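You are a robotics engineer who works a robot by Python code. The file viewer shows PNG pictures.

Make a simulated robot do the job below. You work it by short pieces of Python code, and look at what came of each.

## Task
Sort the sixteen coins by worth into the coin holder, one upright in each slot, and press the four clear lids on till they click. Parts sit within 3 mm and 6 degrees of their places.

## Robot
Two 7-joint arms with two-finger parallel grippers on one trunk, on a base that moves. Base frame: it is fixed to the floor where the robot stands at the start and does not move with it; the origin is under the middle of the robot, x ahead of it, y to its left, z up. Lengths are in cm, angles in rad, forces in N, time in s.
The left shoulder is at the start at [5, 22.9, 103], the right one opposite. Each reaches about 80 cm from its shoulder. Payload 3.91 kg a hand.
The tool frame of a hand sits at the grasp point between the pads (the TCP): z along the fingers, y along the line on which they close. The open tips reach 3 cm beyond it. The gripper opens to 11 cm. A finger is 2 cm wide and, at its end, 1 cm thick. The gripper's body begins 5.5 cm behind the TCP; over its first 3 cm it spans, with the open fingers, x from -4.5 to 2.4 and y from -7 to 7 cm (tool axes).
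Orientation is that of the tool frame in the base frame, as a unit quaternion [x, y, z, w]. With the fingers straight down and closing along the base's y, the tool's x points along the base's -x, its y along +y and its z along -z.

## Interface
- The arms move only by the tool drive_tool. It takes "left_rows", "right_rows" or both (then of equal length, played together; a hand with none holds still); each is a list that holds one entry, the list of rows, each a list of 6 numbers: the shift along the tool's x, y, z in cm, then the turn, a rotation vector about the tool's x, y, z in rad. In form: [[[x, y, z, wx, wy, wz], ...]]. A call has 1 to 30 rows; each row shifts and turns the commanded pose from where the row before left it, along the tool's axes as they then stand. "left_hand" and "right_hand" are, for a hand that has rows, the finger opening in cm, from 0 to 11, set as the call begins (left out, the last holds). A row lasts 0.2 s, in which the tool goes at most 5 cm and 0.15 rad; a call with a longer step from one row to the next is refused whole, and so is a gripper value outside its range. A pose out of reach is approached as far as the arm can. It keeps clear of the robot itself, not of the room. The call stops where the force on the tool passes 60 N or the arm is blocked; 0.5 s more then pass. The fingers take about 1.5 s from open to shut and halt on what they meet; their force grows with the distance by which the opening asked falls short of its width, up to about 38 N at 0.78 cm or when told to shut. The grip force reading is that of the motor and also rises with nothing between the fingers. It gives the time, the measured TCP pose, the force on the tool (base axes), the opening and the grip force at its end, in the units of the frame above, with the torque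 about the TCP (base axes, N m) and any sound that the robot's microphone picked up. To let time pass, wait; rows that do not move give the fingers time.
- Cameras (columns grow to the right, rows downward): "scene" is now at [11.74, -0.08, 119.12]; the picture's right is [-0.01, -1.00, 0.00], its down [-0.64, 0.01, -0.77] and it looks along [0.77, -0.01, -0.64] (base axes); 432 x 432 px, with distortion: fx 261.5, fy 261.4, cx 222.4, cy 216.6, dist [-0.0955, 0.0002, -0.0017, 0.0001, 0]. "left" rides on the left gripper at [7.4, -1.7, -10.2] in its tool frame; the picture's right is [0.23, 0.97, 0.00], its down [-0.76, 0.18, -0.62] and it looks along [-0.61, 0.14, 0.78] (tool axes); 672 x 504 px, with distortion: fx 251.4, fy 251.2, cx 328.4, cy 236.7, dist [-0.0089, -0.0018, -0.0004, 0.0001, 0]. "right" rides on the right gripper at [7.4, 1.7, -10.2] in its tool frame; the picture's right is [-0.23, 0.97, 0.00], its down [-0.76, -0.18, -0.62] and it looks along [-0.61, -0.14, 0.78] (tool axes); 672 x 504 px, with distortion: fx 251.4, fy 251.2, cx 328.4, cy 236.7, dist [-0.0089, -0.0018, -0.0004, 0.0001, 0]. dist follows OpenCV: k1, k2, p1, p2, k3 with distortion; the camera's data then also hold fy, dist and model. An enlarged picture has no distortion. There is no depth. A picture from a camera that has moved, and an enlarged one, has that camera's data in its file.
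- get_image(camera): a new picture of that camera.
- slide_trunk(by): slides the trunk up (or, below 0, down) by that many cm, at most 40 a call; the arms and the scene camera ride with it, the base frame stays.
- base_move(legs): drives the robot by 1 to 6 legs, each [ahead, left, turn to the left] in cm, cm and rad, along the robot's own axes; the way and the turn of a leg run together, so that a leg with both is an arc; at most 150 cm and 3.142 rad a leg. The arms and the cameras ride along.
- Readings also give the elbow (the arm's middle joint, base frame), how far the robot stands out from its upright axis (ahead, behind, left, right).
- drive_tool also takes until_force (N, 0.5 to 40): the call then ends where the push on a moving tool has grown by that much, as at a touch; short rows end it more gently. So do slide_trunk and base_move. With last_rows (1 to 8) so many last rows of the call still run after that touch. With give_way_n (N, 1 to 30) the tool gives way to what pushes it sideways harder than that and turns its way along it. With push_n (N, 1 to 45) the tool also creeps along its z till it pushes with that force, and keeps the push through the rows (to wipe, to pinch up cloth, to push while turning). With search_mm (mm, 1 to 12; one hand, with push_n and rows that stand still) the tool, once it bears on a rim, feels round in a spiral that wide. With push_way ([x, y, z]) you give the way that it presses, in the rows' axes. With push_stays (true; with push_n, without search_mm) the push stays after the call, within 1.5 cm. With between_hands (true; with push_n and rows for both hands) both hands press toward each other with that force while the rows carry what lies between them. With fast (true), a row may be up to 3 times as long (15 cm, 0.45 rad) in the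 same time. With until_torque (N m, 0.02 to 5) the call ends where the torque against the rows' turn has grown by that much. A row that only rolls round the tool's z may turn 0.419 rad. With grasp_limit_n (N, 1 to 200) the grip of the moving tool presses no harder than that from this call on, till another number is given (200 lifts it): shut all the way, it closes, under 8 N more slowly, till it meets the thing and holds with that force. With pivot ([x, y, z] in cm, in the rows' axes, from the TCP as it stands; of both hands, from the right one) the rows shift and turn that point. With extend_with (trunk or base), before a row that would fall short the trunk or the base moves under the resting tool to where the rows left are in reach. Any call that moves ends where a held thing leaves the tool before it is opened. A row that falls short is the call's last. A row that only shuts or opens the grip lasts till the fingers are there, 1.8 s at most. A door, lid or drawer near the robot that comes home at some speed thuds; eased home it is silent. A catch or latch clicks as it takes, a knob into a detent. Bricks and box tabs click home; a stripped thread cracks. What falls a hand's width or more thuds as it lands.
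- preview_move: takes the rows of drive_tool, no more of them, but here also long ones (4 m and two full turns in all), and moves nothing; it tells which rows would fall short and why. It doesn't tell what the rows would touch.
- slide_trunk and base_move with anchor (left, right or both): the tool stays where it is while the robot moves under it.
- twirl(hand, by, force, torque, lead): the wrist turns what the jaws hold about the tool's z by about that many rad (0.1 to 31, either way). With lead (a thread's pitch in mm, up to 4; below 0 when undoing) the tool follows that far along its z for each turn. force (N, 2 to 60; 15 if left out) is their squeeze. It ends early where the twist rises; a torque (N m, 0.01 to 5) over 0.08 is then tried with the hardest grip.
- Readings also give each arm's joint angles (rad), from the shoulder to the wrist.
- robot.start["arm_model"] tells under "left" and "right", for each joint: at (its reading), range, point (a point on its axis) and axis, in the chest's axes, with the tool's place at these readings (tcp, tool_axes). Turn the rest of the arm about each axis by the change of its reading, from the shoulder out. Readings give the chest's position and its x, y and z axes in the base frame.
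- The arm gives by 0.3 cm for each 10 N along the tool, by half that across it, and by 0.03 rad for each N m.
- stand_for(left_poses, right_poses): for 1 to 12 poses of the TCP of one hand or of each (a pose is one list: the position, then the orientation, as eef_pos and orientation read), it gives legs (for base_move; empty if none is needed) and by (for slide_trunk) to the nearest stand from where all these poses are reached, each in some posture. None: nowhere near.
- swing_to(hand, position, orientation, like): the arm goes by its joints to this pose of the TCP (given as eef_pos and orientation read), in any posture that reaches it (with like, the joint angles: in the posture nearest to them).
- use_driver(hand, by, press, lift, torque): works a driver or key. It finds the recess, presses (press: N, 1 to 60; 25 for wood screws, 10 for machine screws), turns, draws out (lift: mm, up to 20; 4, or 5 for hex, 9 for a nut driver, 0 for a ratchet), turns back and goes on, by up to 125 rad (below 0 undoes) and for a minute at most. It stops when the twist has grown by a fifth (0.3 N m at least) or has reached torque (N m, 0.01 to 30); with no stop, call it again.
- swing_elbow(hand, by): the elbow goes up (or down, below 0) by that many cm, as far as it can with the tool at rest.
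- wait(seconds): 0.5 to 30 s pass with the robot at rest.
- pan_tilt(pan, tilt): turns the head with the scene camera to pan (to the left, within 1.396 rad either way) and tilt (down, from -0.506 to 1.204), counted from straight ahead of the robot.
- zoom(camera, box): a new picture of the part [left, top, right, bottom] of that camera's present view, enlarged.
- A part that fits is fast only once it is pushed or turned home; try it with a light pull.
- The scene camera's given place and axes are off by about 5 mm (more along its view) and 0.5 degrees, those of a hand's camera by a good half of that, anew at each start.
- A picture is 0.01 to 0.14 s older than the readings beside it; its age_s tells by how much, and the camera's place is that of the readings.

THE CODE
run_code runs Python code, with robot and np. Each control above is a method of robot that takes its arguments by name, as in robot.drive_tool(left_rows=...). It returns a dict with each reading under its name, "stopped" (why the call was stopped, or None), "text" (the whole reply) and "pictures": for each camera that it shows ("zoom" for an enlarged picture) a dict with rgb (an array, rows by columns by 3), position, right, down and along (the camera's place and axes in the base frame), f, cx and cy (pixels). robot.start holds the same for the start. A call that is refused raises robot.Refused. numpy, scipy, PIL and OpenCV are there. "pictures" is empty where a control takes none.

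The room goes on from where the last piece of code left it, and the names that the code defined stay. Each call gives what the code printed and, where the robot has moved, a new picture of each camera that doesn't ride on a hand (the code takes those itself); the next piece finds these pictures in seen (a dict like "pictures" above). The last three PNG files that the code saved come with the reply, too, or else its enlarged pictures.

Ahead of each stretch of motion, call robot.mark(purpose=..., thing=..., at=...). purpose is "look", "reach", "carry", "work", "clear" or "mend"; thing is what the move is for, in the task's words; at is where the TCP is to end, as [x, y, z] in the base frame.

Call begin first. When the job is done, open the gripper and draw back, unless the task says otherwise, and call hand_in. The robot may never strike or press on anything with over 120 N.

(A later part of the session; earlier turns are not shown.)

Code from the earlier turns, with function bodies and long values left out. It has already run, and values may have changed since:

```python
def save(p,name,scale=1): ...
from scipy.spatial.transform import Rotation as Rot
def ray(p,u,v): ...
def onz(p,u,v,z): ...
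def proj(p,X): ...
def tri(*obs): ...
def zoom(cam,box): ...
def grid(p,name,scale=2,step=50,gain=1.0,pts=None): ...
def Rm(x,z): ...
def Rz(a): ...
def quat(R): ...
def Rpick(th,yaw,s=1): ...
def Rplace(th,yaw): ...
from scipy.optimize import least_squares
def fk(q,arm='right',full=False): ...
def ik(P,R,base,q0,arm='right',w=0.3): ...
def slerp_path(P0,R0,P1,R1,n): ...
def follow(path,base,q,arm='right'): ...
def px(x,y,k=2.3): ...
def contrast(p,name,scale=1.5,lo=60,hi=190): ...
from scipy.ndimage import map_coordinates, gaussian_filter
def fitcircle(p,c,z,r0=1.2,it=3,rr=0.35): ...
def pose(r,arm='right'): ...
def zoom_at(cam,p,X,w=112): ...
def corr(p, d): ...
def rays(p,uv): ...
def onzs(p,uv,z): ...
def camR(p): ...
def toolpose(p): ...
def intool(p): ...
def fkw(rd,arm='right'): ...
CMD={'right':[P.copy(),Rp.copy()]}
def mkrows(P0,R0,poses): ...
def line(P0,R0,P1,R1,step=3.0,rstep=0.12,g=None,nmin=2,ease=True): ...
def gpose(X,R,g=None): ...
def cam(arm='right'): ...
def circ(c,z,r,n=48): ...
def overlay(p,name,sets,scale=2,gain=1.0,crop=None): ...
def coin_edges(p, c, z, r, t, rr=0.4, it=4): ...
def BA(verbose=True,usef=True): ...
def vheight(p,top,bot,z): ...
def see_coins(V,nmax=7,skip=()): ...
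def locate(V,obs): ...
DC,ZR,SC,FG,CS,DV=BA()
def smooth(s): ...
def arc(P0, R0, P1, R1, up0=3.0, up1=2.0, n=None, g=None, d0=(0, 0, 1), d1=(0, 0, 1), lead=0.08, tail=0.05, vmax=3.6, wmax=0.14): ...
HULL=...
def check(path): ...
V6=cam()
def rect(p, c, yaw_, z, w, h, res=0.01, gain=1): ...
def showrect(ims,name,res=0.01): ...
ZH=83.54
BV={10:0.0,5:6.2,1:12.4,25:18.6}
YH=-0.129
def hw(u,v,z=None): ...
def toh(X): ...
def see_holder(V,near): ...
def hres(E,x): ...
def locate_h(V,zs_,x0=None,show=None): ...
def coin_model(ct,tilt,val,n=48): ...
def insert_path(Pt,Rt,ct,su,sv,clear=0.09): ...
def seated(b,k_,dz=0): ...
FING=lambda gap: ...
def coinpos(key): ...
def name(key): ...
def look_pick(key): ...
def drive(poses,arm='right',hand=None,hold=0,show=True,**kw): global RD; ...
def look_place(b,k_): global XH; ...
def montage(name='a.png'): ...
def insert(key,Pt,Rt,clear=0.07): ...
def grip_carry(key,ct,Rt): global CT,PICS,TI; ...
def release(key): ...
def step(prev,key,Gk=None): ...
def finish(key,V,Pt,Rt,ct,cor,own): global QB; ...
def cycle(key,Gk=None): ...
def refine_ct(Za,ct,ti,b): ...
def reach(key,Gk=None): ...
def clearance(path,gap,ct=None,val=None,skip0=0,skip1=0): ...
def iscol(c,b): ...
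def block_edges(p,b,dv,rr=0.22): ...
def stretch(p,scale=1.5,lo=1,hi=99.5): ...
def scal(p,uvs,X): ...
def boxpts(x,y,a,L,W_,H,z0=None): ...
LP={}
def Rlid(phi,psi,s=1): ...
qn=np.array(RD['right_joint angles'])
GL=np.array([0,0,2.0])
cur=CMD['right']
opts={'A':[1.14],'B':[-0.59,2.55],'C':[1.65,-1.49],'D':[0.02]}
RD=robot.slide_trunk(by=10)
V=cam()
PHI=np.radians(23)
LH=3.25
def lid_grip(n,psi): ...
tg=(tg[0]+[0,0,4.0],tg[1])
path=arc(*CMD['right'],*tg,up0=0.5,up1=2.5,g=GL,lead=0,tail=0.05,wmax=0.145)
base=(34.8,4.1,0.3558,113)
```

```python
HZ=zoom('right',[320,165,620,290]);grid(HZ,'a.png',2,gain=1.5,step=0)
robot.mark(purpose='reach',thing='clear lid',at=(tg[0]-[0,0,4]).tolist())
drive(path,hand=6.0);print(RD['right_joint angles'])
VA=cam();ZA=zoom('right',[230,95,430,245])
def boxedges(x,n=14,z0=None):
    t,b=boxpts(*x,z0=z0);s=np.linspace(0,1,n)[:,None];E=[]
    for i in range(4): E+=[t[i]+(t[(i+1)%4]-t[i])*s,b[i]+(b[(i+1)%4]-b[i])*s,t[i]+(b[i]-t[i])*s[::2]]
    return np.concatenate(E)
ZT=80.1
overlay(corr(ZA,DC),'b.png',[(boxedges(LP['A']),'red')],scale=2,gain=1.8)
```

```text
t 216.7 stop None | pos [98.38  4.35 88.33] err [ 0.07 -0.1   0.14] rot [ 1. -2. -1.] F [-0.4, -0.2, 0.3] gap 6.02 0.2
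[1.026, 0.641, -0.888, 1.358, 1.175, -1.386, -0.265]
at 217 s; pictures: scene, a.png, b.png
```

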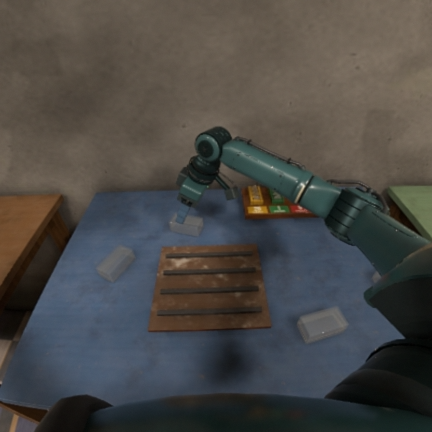

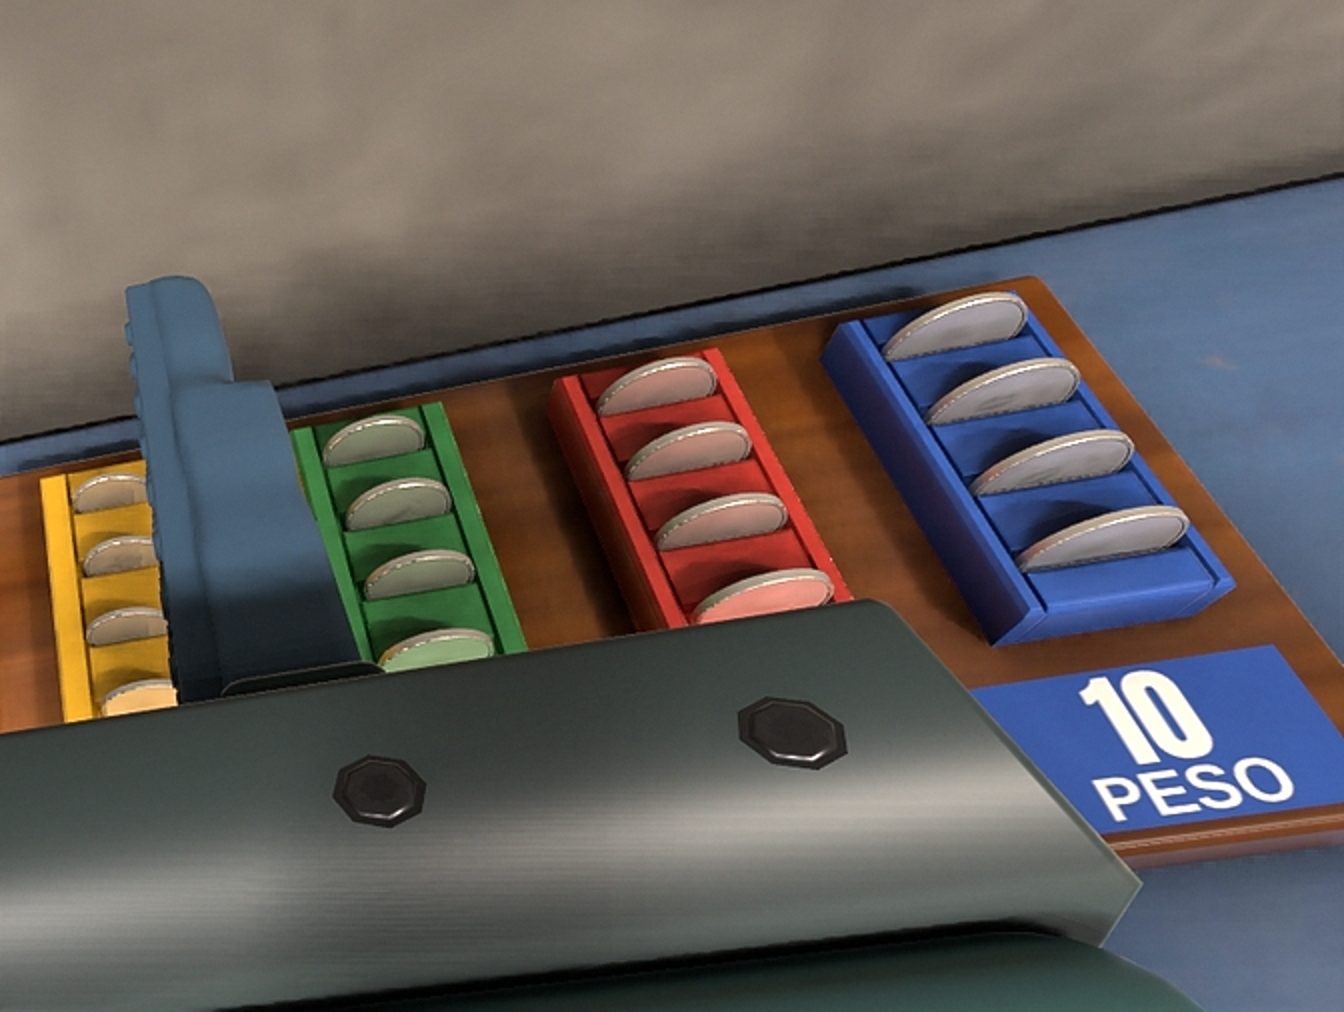

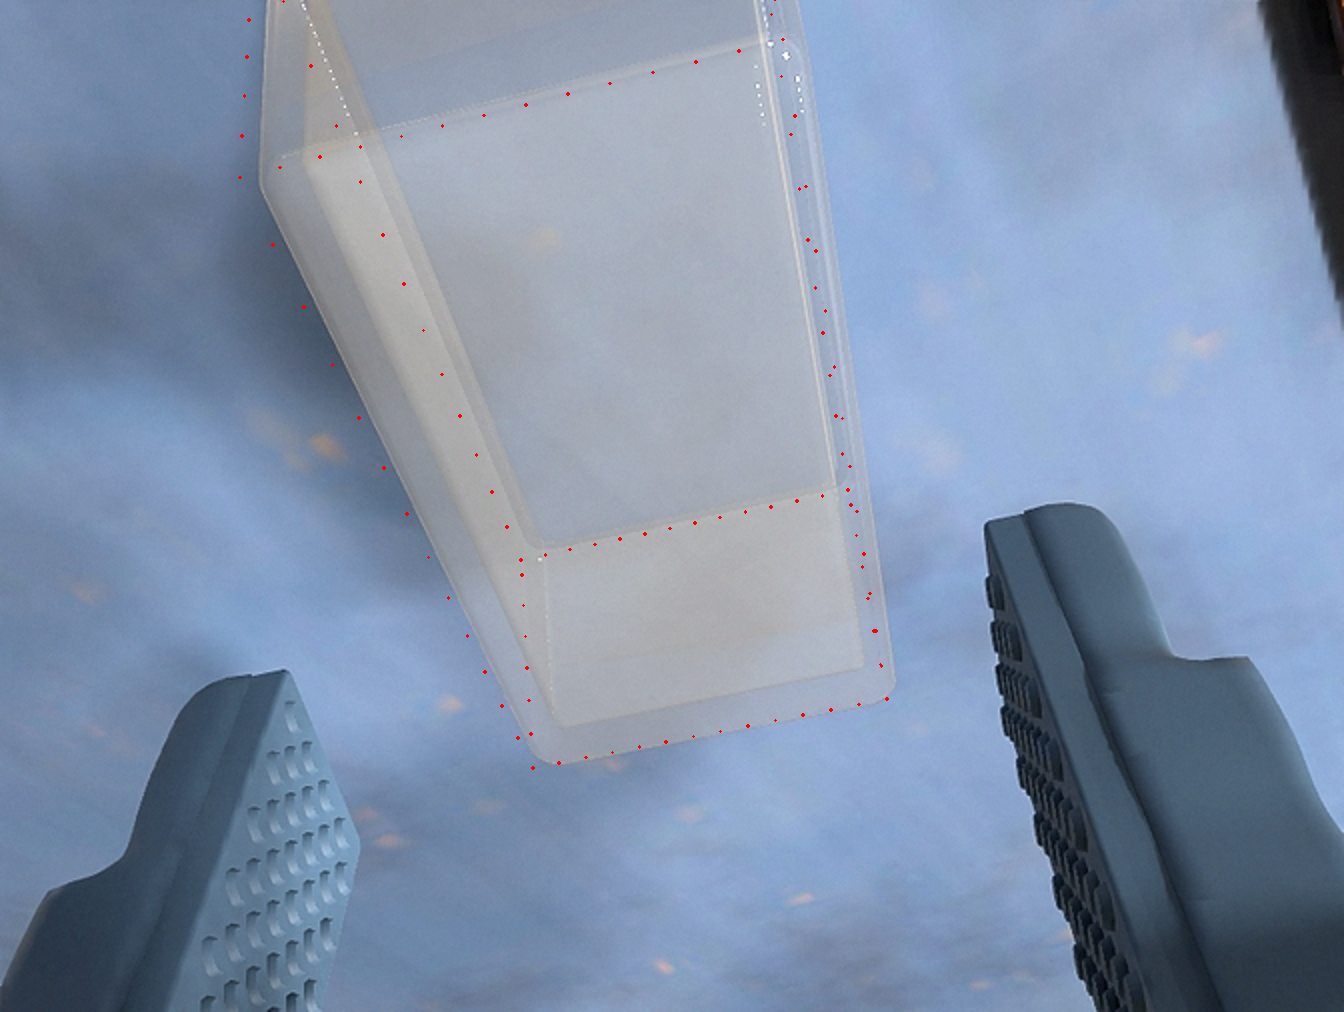

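```python
from scipy.spatial import ConvexHull
def lid_cloud(L,W_,H,rb=0.17):
    # rounded-box points in the lid frame (origin: middle of the rim)
    pts=[]
    for sx,sy in((1,1),(1,-1),(-1,-1),(-1,1)):
        for a in np.linspace(0,np.pi/2,4):
            d=np.array([sx*np.cos(a),sy*np.sin(a)]);c=np.array([sx*(L/2-rb),sy*(W_/2-rb)])
            pts.append(np.r_[c+rb*d,0.0])
            for e in np.linspace(0,np.pi/2,4): pts.append(np.r_[c+rb*d*np.cos(e),H-rb+rb*np.sin(e)])
    return np.array(pts)
def sil(p,X):
    uv=proj(p,X);h=ConvexHull(uv);return uv[h.vertices]
def sdist(poly,pts):
    a=poly;b=np.roll(poly,-1,0);t=b-a;n=np.c_[t[:,1],-t[:,0]];n/=np.linalg.norm(n,axis=1)[:,None]
    return ((pts[:,None,:]-a[None])*n[None]).sum(2).max(1)
def sil_edges(p,X,rr=25,mask=None,feat=None):
    im=gaussian_filter(np.asarray(p['rgb']).astype(float),(1.2,1.2,0));H,W=im.shape[:2]
    g=np.log(im[...,0]+8)-0.8*np.log(im[...,2]+8) if feat is None else feat(im)
    poly=sil(p,X);out=[];ts=np.arange(-rr,rr+.1,0.5)
    for a,b in zip(poly,np.roll(poly,-1,0)):
        l=np.linalg.norm(b-a)
        if l<25: continue
        n=np.array([b[1]-a[1],a[0]-b[0]])/l;t=(b-a)/l
        for s in np.arange(8,l-8,9):
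            q=a+t*s+ts[:,None]*n
            if q.min()<3 or q[:,0].max()>W-4 or q[:,1].max()>H-4: continue
            if mask is not None and mask(a+t*s): continue
            d=-np.gradient(np.mean([map_coordinates(g,[q[:,1]+t[1]*o,q[:,0]+t[0]*o],order=1) for o in(-2,0,2)],0))
            pk=[i for i in range(1,len(d)-1) if d[i]>=d[i-1] and d[i]>=d[i+1] and d[i]>max(0.5*d.max(),0.008)]
            if pk: out.append(q[pk[-1]])
    return np.array(out)
def lid_world(x,dims): return lid_cloud(*dims)@Rz(x[2]).T+[x[0],x[1],ZT]
def fit_lid(p,x0,dims,free=False,mask=None,show=None):
    x=np.r_[x0[:3],dims]
    for rr in (28,12,7):
        pts=sil_edges(p,lid_world(x,x[3:]),rr,mask)
        def f(y):
            r_=sdist(sil(p,lid_world(y,y[3:])),pts)
            return np.r_[np.sign(r_)*np.sqrt(np.log1p((r_/(rr/8))**2)),(y[3:]-dims)/(0.1 if free else 0.002)]
        s=least_squares(f,x,x_scale=[.1,.1,.01,.1,.1,.1]);x=s.x
    r_=sdist(sil(p,lid_world(x,x[3:])),pts);print('  lid',x.round(3).tolist(),'n',len(pts),'mad %.2f'%np.median(abs(r_)))
    if show: overlay(p,show,[(pts,'red'),(sil(p,lid_world(x,x[3:])),'lime')],scale=2,gain=1.7)
    return x
ZA2=zoom('right',[200,35,460,230])
xA=fit_lid(corr(ZA2,DC),LP['A'],np.array([8.14,4.15,3.25]),free=True,show='a.png')
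```

```text
lid [98.503, 5.159, -2.008, 8.137, 4.275, 3.41] n 102 mad 0.01
at 217 s; pictures: a.png
```

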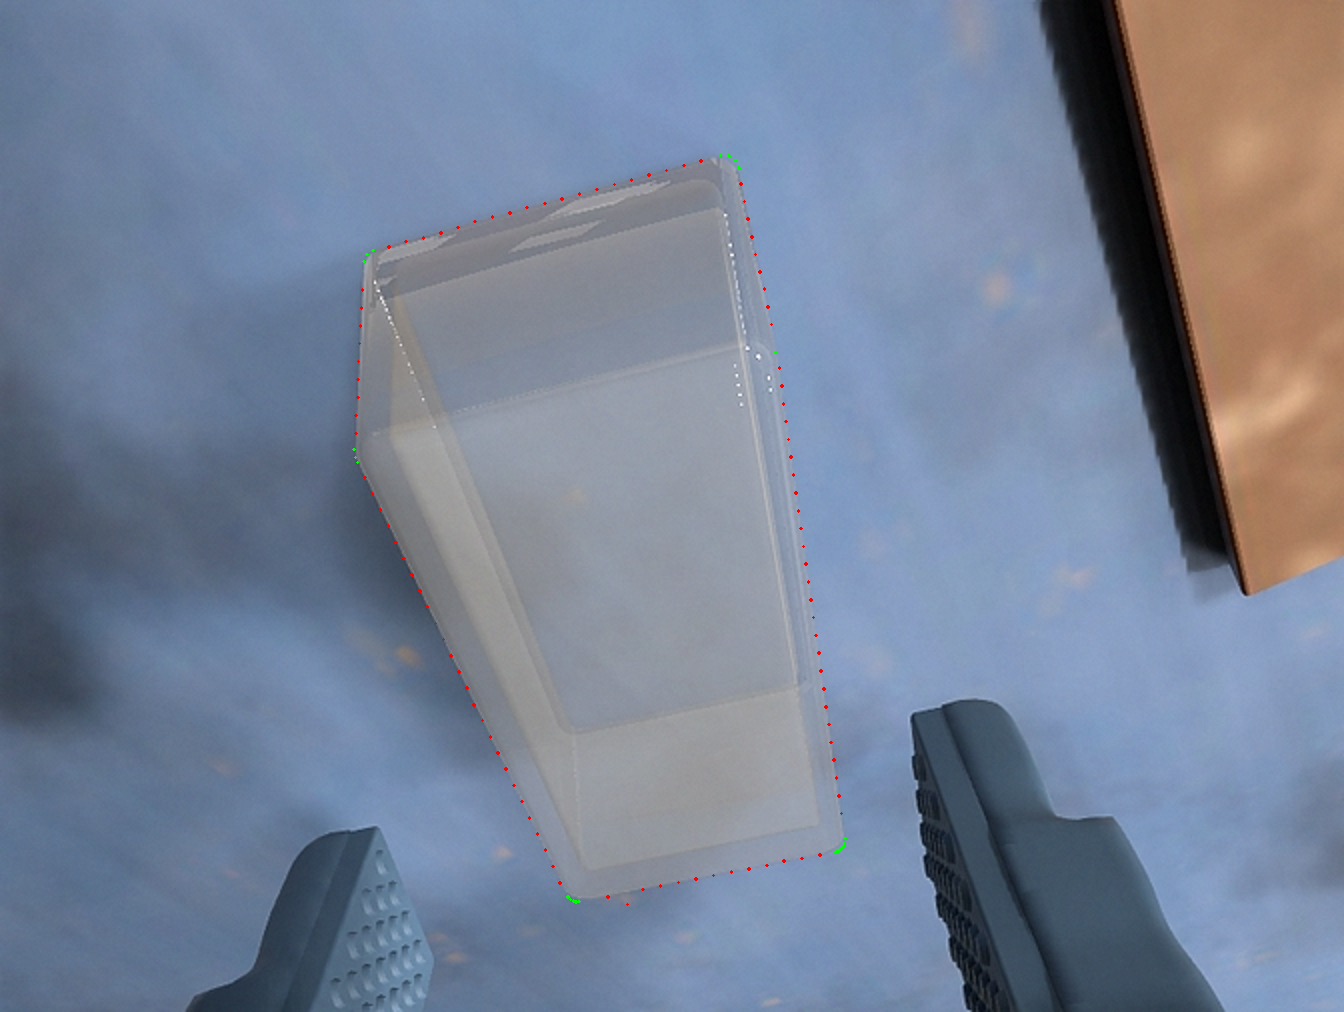

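```python
LB_=np.array([0,0,0.12])
LP['A'][:3]=xA[:3];LH=3.35
tg=lid_grip('A',xA[2]+np.pi)
robot.mark(purpose='reach',thing='clear lid',at=tg[0].tolist())
drive(line(*CMD['right'],tg[0]-LB_,tg[1],step=1.5,g=GL))
VA2=cam();LBOX=[210,125,450,305];ZA3=zoom('right',LBOX)
xA2=fit_lid(corr(ZA3,DC),xA,xA[3:],free=True,show='a.png')
```

```text
t 218.0 stop None | pos [98.14  4.6  84.47] err [-0.03  0.15  0.3 ] rot [ 2. -4.  4.] F [0.0, 0.5, -0.4] gap 6.02 0.1
  lid [98.538, 5.158, -2.008, 8.114, 4.261, 3.378] n 90 mad 0.02
at 218 s; pictures: scene, a.png
```

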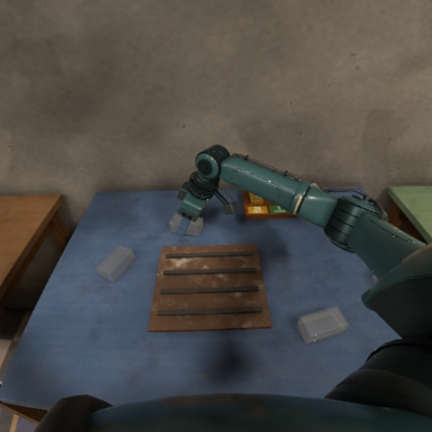

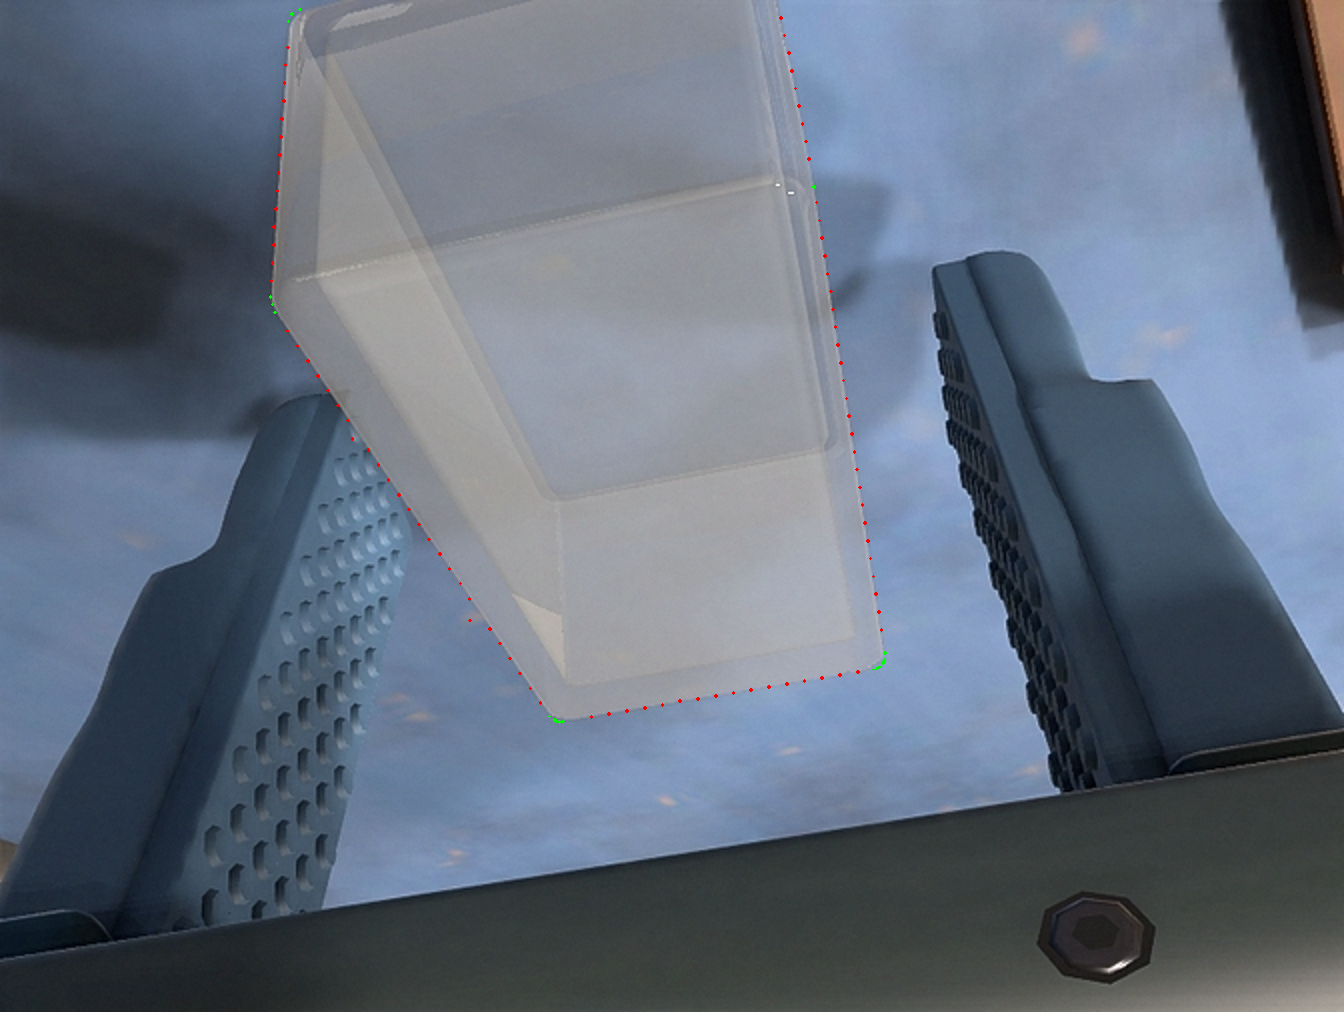

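```python
LBOX=[210,105,450,285]
ZA4=zoom('right',LBOX);xA3=fit_lid(corr(ZA4,DC),xA2,np.array([8.2,4.25,3.35]),free=True)
drive([],hand=0,hold=1,grasp_limit_n=25)
ZA5=zoom('right',LBOX)
def fingermask(p,gap):
    polys=[sil(p,np.array([[x,y,z] for x in(-1.05,1.05) for y in(s*(gap/2-0.02),s*(gap/2+1.7)) for z in(-4,3.05)])) for s in(1,)]
    return lambda q:any(sdist(pl,q[None])[0]<6 for pl in polys)
pt=corr(intool(ZA5),DC)
xA4=fit_lid(corr(ZA5,DC),xA3,xA3[3:],free=True,mask=fingermask(pt,4.2),show='a.png')
Pt,Rt=toolpose(ZA5);print('rim centre in tool',Rt.T@(np.r_[xA4[:2],ZT]-Pt),'yaw diff',np.arctan2(Rt[1,2],Rt[0,2])-xA4[2]-np.pi, Pt-CMD['right'][0])
```

```text
lid [98.55, 5.177, -2.008, 8.134, 4.268, 3.365] n 118 mad 0.03
t 219.1 stop None | pos [98.15  4.59 84.48] err [-0.02  0.14  0.31] rot [ 2. -4.  4.] F [0.9, 0.3, -0.8] gap 4.23 21.7
  lid [98.404, 5.213, -2.003, 8.098, 4.256, 3.361] n 96 mad 0.06
rim centre in tool [1.03 0.04 4.3 ] yaw diff -0.009983665049798862 [-0.06  0.08  0.28]
at 219 s; pictures: scene, a.png
```

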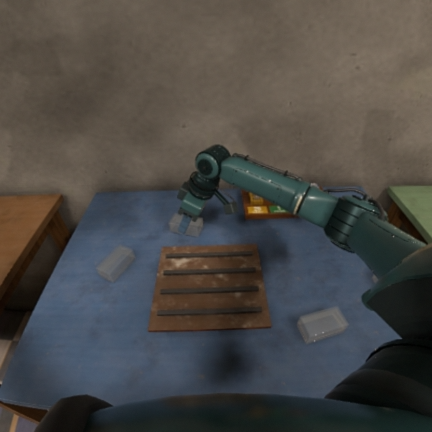

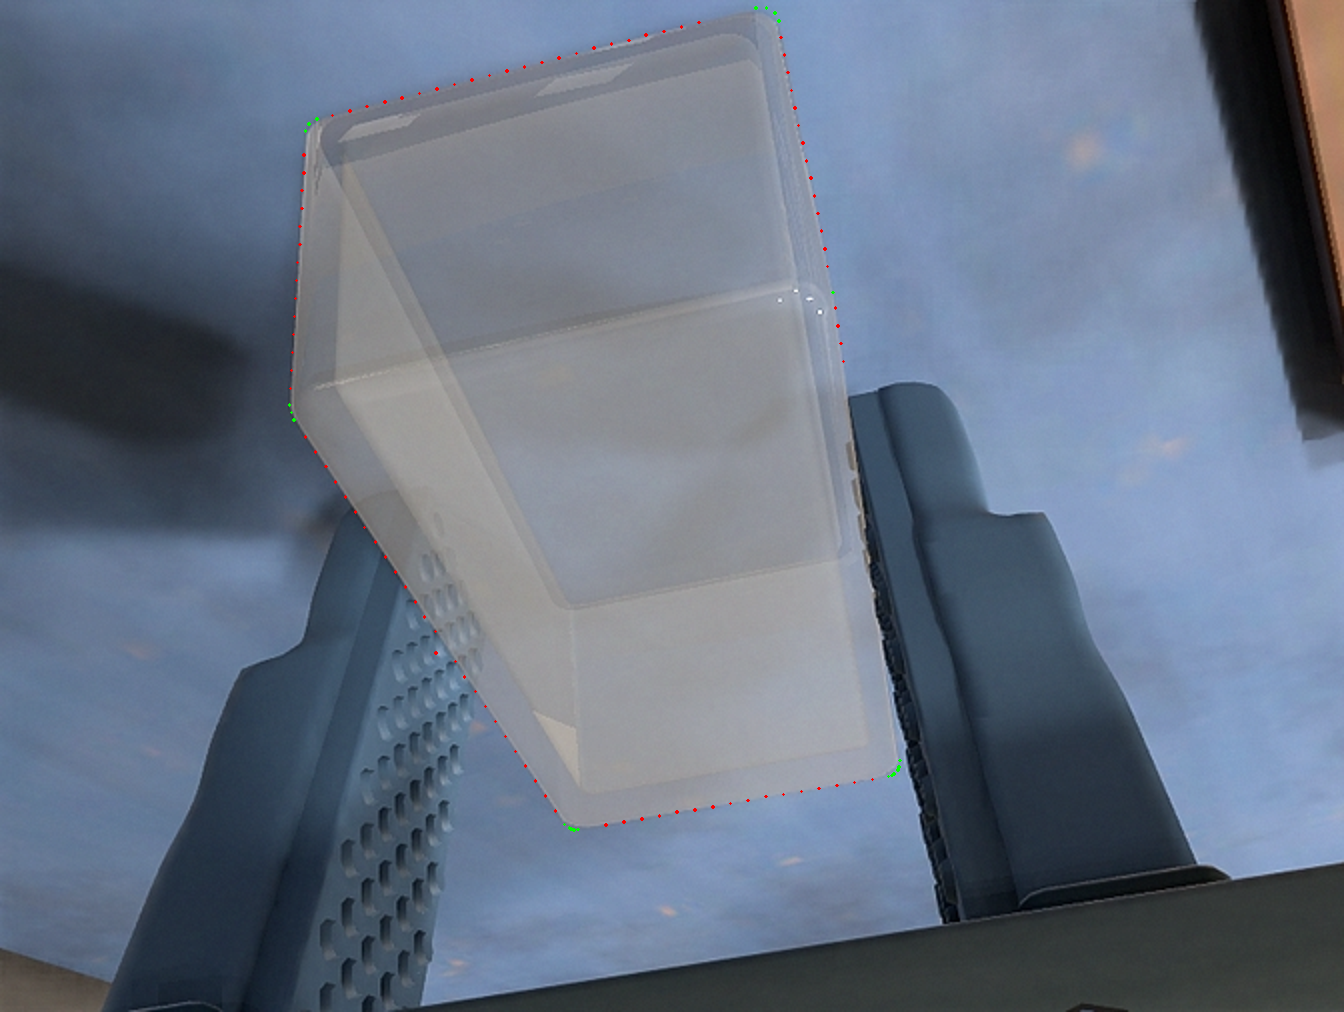

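```python
def lid_cloud(L,W_,H,rb=0.17,rc=0.14):
    pts=[]
    for sx,sy in((1,1),(1,-1),(-1,-1),(-1,1)):
        for a in np.linspace(0,np.pi/2,4):
            d=np.array([sx*np.cos(a),sy*np.sin(a)]);c=np.array([sx*(L/2-rb),sy*(W_/2-rb)])
            for e in np.linspace(0,np.pi/2,4):
                pts.append(np.r_[c+rb*d*np.cos(e),H-rb+rb*np.sin(e)])
                pts.append(np.r_[c+(rb-rc+rc*np.cos(e))*d,rc-rc*np.sin(e)])
    return np.array(pts)
views=[]
for Z,x0,m in((ZA2,xA,None),(ZA4,xA3,None),(ZA5,xA4,fingermask(pt,4.2))):
    p=corr(Z,DC);views.append((p,sil_edges(p,lid_world(x0,x0[3:]),10,m),x0))
for Wf in (4.26,4.3):
  for rb,rc in ((0.17,0.14),(0.2,0.1),(0.25,0.14),(0.12,0.12)):
    def f(y):
        res=[]
        for i,(p,pts,x0) in enumerate(views):
            q=y[2+4*i:6+4*i];X=lid_cloud(y[0],Wf,y[1],rb,rc)@Rz(q[2]).T+[q[0],q[1],q[3]]
            r_=sdist(sil(p,X),pts);res.append(np.sign(r_)*np.sqrt(np.log1p((r_/0.7)**2)))
        return np.concatenate(res)
    s=least_squares(f,np.r_[8.25,3.4,np.concatenate([np.r_[v[2][:3],80.1] for v in views])],x_scale=0.05);y=s.x
    print(Wf,rb,rc,y[:2],y[2:].round(2),round(s.cost,1),'in tool',Rt.T@(np.r_[y[10:12],y[13]]-Pt))
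ZB=zoom('right',[250,105,362,189]);grid(ZB,'a.png',2,gain=2)
```

```text
4.26 0.17 0.14 [8.12 3.47] [98.47  5.11 -2.01 80.09 98.54  5.16 -2.01 80.01 98.42  5.23 -2.   79.98] 24.0 in tool [1.05 0.03 4.41]
4.26 0.2 0.1 [8.12 3.43] [98.46  5.09 -2.01 80.16 98.53  5.14 -2.01 80.08 98.41  5.21 -2.   80.04] 23.5 in tool [1.05 0.03 4.35]
4.26 0.25 0.14 [8.12 3.44] [98.45  5.06 -2.01 80.2  98.51  5.11 -2.01 80.1  98.39  5.18 -2.   80.07] 23.5 in tool [1.08 0.03 4.31]
4.26 0.12 0.12 [8.11 3.47] [98.49  5.14 -2.01 80.04 98.55  5.2  -2.01 79.97 98.43  5.27 -2.   79.94] 24.4 in tool [1.04 0.03 4.47]
4.3 0.17 0.14 [8.19 3.5 ] [98.53  5.2  -2.01 79.95 98.6   5.25 -2.01 79.91 98.48  5.32 -2.   79.88] 24.0 in tool [0.99 0.02 4.55]
4.3 0.2 0.1 [8.19 3.46] [98.52  5.18 -2.01 80.02 98.59  5.23 -2.01 79.97 98.47  5.3  -2.   79.94] 23.5 in tool [0.99 0.02 4.49]
4.3 0.25 0.14 [8.19 3.47] [98.51  5.15 -2.01 80.06 98.58  5.2  -2.01 80.   98.45  5.27 -2.   79.97] 23.5 in tool [1.02 0.01 4.45]
4.3 0.12 0.12 [8.19 3.5 ] [98.55  5.23 -2.01 79.9  98.62  5.29 -2.01 79.87 98.49  5.36 -2.   79.84] 24.4 in tool [0.98 0.02 4.61]
at 219 s; pictures: a.png
```

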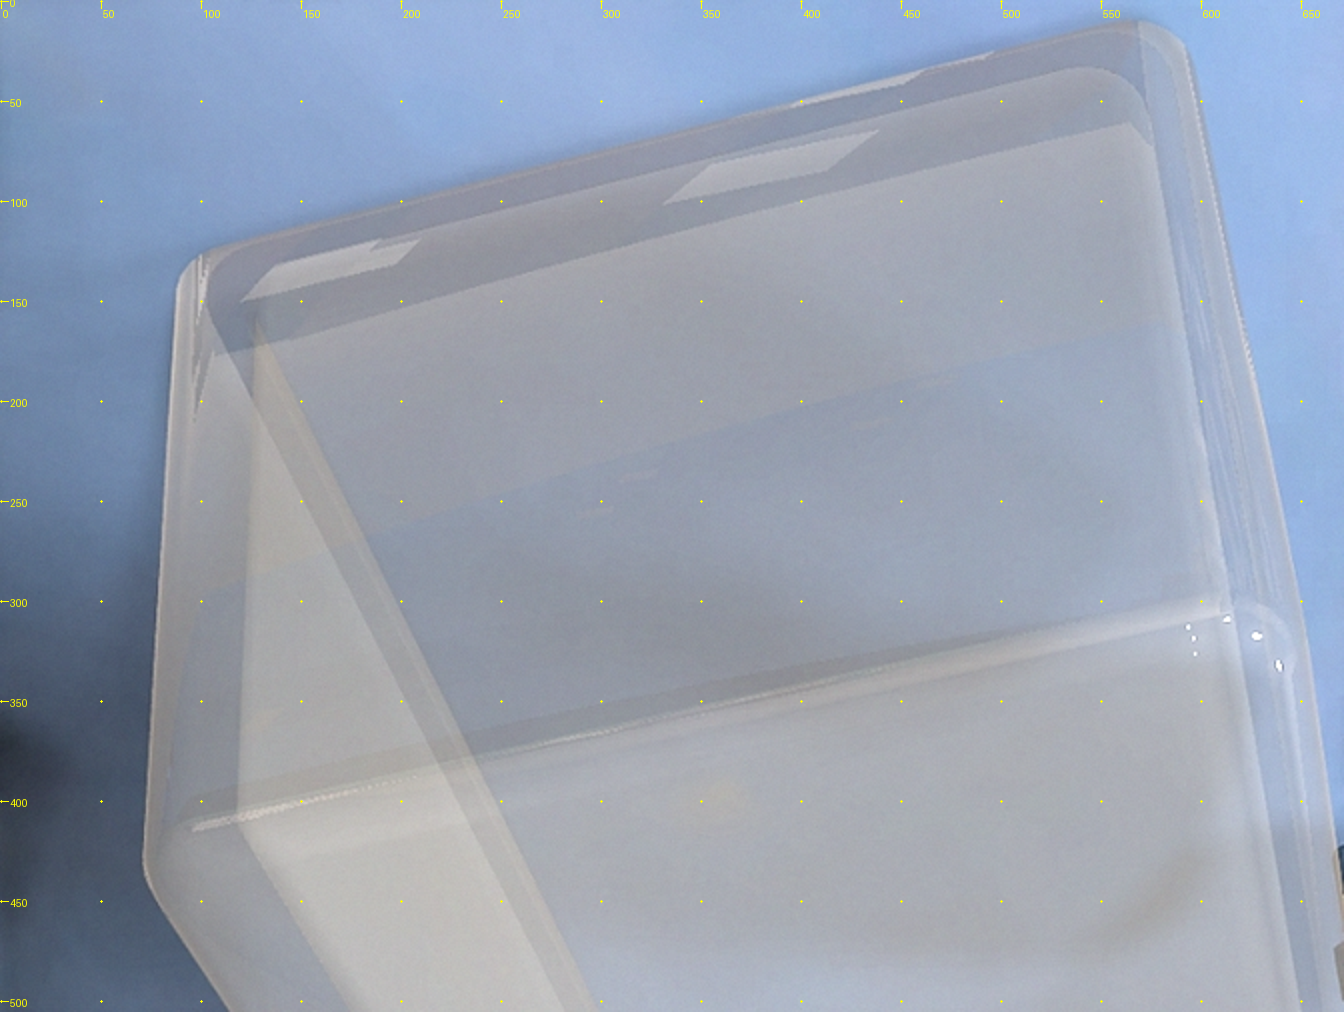

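```python
LD=(8.16,4.28,3.44)
def lid_cloud(L,W_,H,rb=0.22,rc=0.12):
    pts=[]
    for sx,sy in((1,1),(1,-1),(-1,-1),(-1,1)):
        for a in np.linspace(0,np.pi/2,4):
            d=np.array([sx*np.cos(a),sy*np.sin(a)]);c=np.array([sx*(L/2-rb),sy*(W_/2-rb)])
            for e in np.linspace(0,np.pi/2,4):
                pts.append(np.r_[c+rb*d*np.cos(e),H-rb+rb*np.sin(e)])
                pts.append(np.r_[c+(rb-rc+rc*np.cos(e))*d,rc-rc*np.sin(e)])
    return np.array(pts)
def lid_in_hand(Z,x0):
    p=corr(Z,DC);m=fingermask(corr(intool(Z),DC),4.2);q=np.r_[x0[:3],80.08]
    cl=lambda q:lid_cloud(*LD)@Rz(q[2]).T+[q[0],q[1],q[3]]
    for rr in (28,12,7):
        pts=sil_edges(p,cl(q),rr,m)
        def f(q):
            r_=sdist(sil(p,cl(q)),pts);return np.r_[np.sign(r_)*np.sqrt(np.log1p((r_/(rr/8))**2)),(q[3]-80.08)/0.1]
        q=least_squares(f,q,x_scale=[.1,.1,.01,.1]).x
    Pt,Rt=toolpose(Z);c=Rt.T@(np.r_[q[:2],q[3]]-Pt)
    a=q[2] if np.cos(q[2]-np.arctan2(Rt[1,2],Rt[0,2]))>0 else q[2]+np.pi
    RL=Rt.T@Rz(a)
    print('  lid',q.round(3).tolist(),'mad %.2f'%np.median(abs(sdist(sil(p,cl(q)),pts))),'rim in tool',c,'rot vs nominal',Rot.from_matrix(Rlid(PHI,0,-1)@RL).as_rotvec()*1e3)
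    return c,RL
LC,RL=lid_in_hand(ZA5,xA4)
def lid_pose(b,h,du=0,dv=0): 
    R=Rz(YH)@RL.T;return hw(du,BV[b]+dv,ZH+h)-R@LC,R
def lid_clear(path):
    P0,R0=CMD['right'];out=[]
    C=np.array([[sx*4.1*a,sy*2.15,0] for sx in(-1,1) for sy in(-1,1) for a in(0,.5,1)])@RL.T+LC
    for P,R in path:
        h=toh(P+C@R.T);over=(abs(h[:,0])<4.6)&(h[:,1]>-2.6)&(h[:,1]<21.2)
        out.append(round(h[over,2].min(),1) if over.any() else None)
    return out
tg=lid_pose(25,1.45);tg=(tg[0]-[-0.05,0,0.2],tg[1])
path=arc(*CMD['right'],*tg,up0=7.5,up1=2.0,g=LC,lead=0.08,tail=0.12)
print(len(path),lid_clear(path),check(path));print(np.array([P+R@LC for P,R in path]))
print(robot.preview_move(right_rows=[mkrows(*CMD['right'],path)])['text'])
```

```text
lid [98.432, 5.239, -2.004, 80.01] mad 0.02 rim in tool [1.03 0.02 4.39] rot vs nominal [2.86 1.69 2.05]
13 [None, None, None, None, None, None, None, None, np.float64(3.9), np.float64(3.4), np.float64(2.7), np.float64(1.9), np.float64(1.2)] (13, np.float64(89.3))
[[ 98.49   5.12  80.76]
 [ 98.64   4.74  82.91]
 [ 99.22   3.28  85.29]
 [100.     1.34  86.63]
 [100.88  -0.86  87.4 ]
 [101.81  -3.2   87.79]
 [102.79  -5.67  87.9 ]
 [103.74  -8.03  87.79]
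 [104.71 -10.47  87.46]
 [105.59 -12.69  86.96]
 [106.4  -14.7   86.19]
 [106.78 -15.67  85.41]
 [106.85 -15.84  84.79]]
every row is in reach
at 219 s; pictures: scene
```

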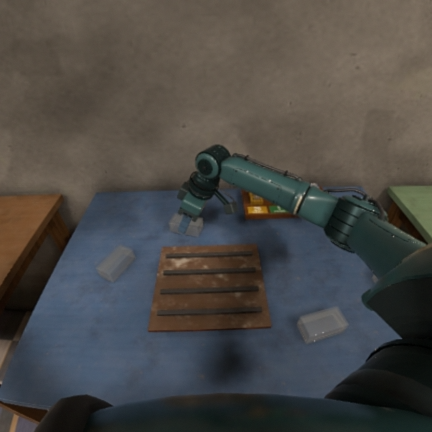

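```python
wall=toh(np.array([onz(corr(V6,DC),*px(u,v,1.5),80.1) for u,v in((830,256),(100,396))]));print(wall)
umax=max(toh(P+HULL@R.T)[:,0].max() for P,R in path);print('hand u max',umax);assert umax<wall[:,0].min()-1.5
robot.mark(purpose='carry',thing='clear lid',at=lid_pose(25,-1.4)[0].tolist())
drive(path);print(RD['right_joint angles'])
def see_holder2(V,bs):
    Vc=corr(V,DC);zs_=[]
    for b in bs:
        uv=proj(Vc,np.array([hw(u,BV[b]+v) for u in(-3.8,3.9) for v in(-1.9,1.9)]))
        lo=np.maximum(uv.min(0),0);hi=np.minimum(uv.max(0),[672,380])
        if (hi-lo).min()<15: continue
        w=min(max(112,hi[0]-lo[0],(hi[1]-lo[1])*4/3),600);c=(lo+hi)/2
        l=np.clip(c[0]-w/2,0,672-w);t=np.clip(c[1]-w*3/8,0,504-w*.75)
        zs_.append((b,zoom('right',[l,t,l+w,t+w*.75])))
    return zs_
VL=cam();grid(VL,'a.png',1.5)
zsl=see_holder2(VL,[25,1,5,10]);xl,(Pt,Rt),E=locate_h(VL,zsl,show='b.png')
print('true-cmd',Pt-CMD['right'][0],'rim',toh(Pt+Rt@LC),'rot',Rot.from_matrix(Rz(-YH)@Rt@RL).as_rotvec()*1e3)
ZL=zoom('right',[210,75,450,255]);overlay(corr(intool(ZL),DC),'c.png',[(sil(corr(intool(ZL),DC),lid_cloud(*LD)@RL.T+LC),'lime')],scale=2,gain=1.4)
```

```text
[[  7.61 -19.12  -3.44]
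 [  7.3   32.81  -3.44]]
hand u max 1.2705041908068881
t 222.1 stop None | pos [106.   -15.87  89.4 ] err [-0.08 -0.12  0.16] rot [-0. -7.  4.] F [-0.8, 0.6, -1.0] gap 4.24 21.5
[1.0, 0.853, -0.805, 1.276, 0.853, -1.436, 0.719]
  holder fit n 103 95 mad 0.005 0.005 x [-0.64  0.01  0.65 -0.64  0.13 -0.33]
true-cmd [-0.21 -0.15  0.16] rim [[-0.11 18.44  1.42]] rot [ 1.69 -6.55  1.39]
at 222 s; pictures: scene, a.png, b.png, c.png
```

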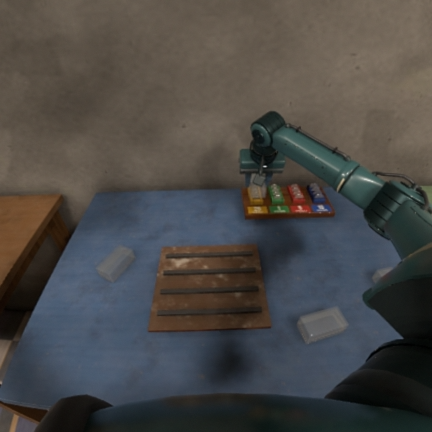

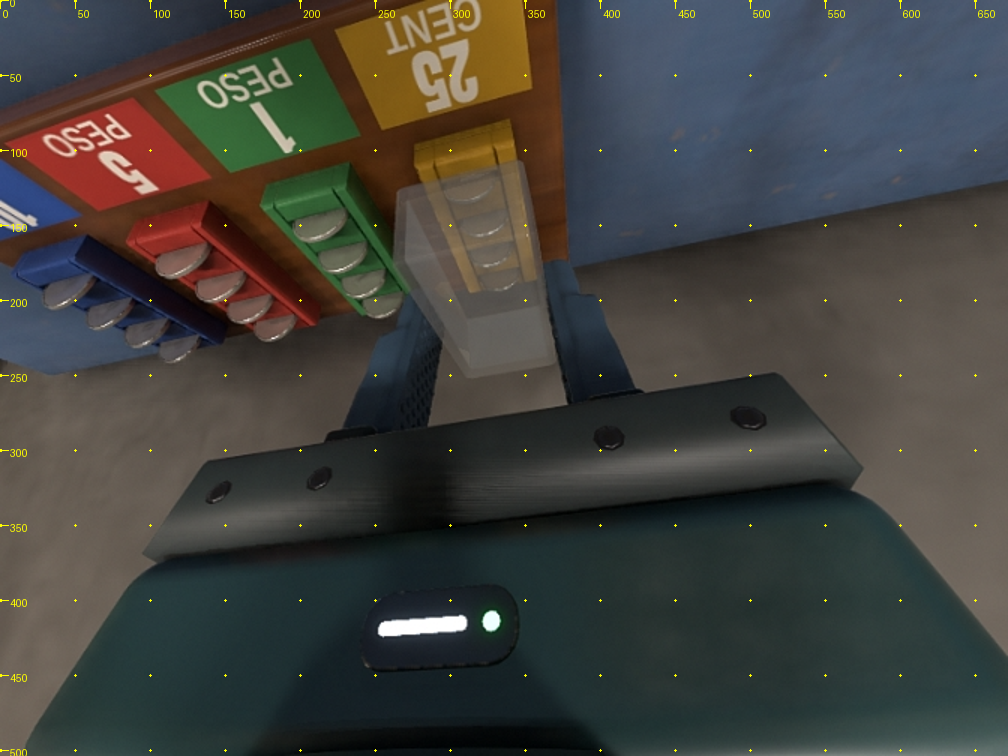

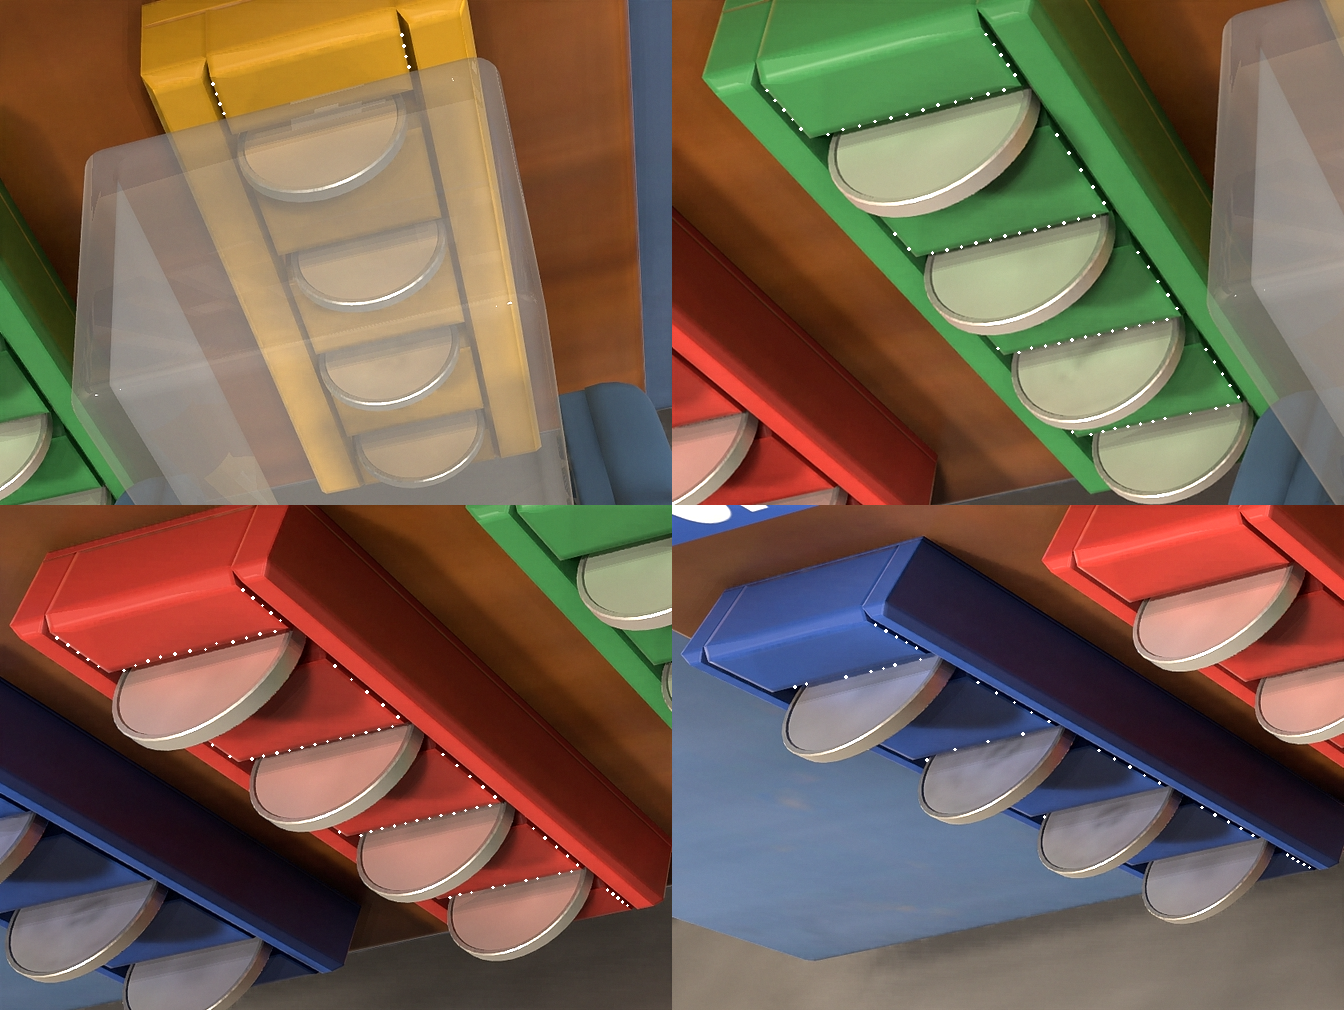

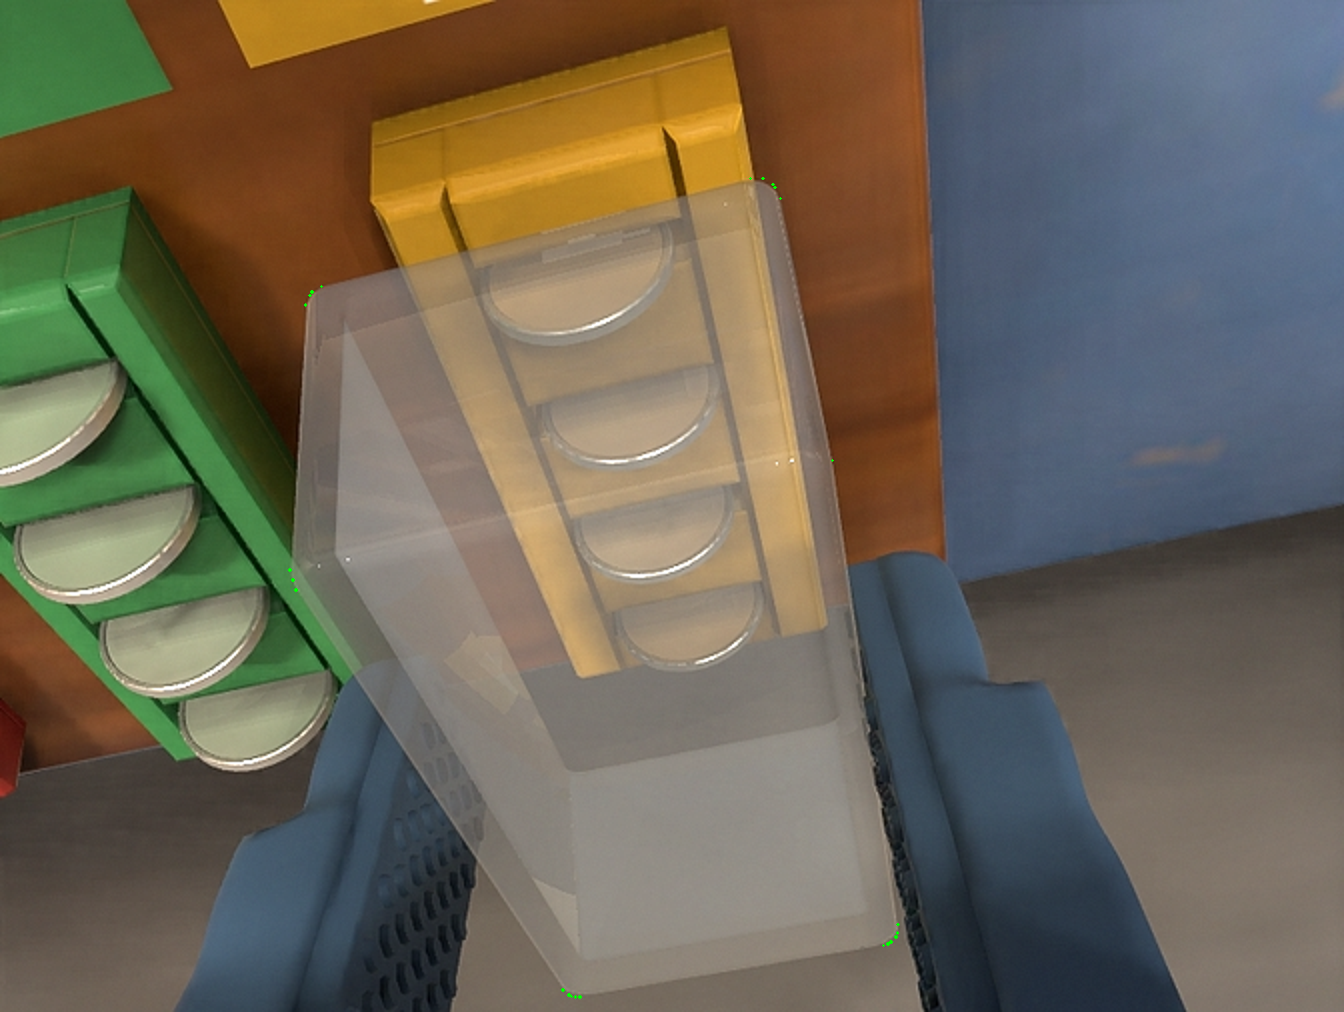

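```python
def lid_look(b,bs=None,name_=None):
    V=cam();zs_=see_holder2(V,bs or [25,1,5,10]);x,(Pt,Rt),E=locate_h(V,zs_)
    h=toh(Pt+Rt@LC)[0]-[0,BV[b],0]
    print('  true-cmd',Pt-CMD['right'][0],'rim-block',h,'rot',Rot.from_matrix(Rz(-YH)@Rt@RL).as_rotvec()*1e3)
    if name_:
        Z=zoom('right',[210,75,450,255]);p=corr(intool(Z),DC);overlay(p,name_,[(sil(p,lid_cloud(*LD)@RL.T+LC),'lime')],scale=1.6,gain=1.4)
    return Pt,Rt,h
P0,R0=CMD['right'];d=np.r_[Rz(YH)[:2,:2]@[0.07,0.10],0]
path=[(P0+d*min(1,(i+1)/2)-[0,0,z],R0) for i,z in enumerate([0.3,0.7,1.1,1.4,1.65,1.9,2.15,2.4,2.6,2.8,2.95,3.1])]
robot.mark(purpose='work',thing='clear lid',at=path[-1][0].tolist())
drive(path,until_force=6);print(RD['right_moment'])
Pt,Rt,h=lid_look(25,name_='a.png')
```

```text
t 225.1 stop stopped in row 12 (right hand): the force on the tool changed by as much as was asked; the commanded pose now lies on the row's line, as far along as the tool got | pos [106.   -15.63  86.8 ] err [-0.17  0.03  0.66] rot [-2. -7.  2.] F [0.5, -0.5, 1.8] gap 4.24 21.6
   ["stopped in row 12 (right hand): the force on the tool changed by as much as was asked; the commanded pose now lies on the row's line, as far along as the tool got"]
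[-0.03, 0.01, -0.01]
  holder fit n 65 72 mad 0.009 0.005 x [ 0.05  0.2  -0.21 -0.5   0.54 -0.16]
  true-cmd [-0.21 -0.04  0.58] rim-block [-0.05  0.04 -1.26] rot [ 0.75 -7.11  3.39]
at 225 s; pictures: scene, a.png
```

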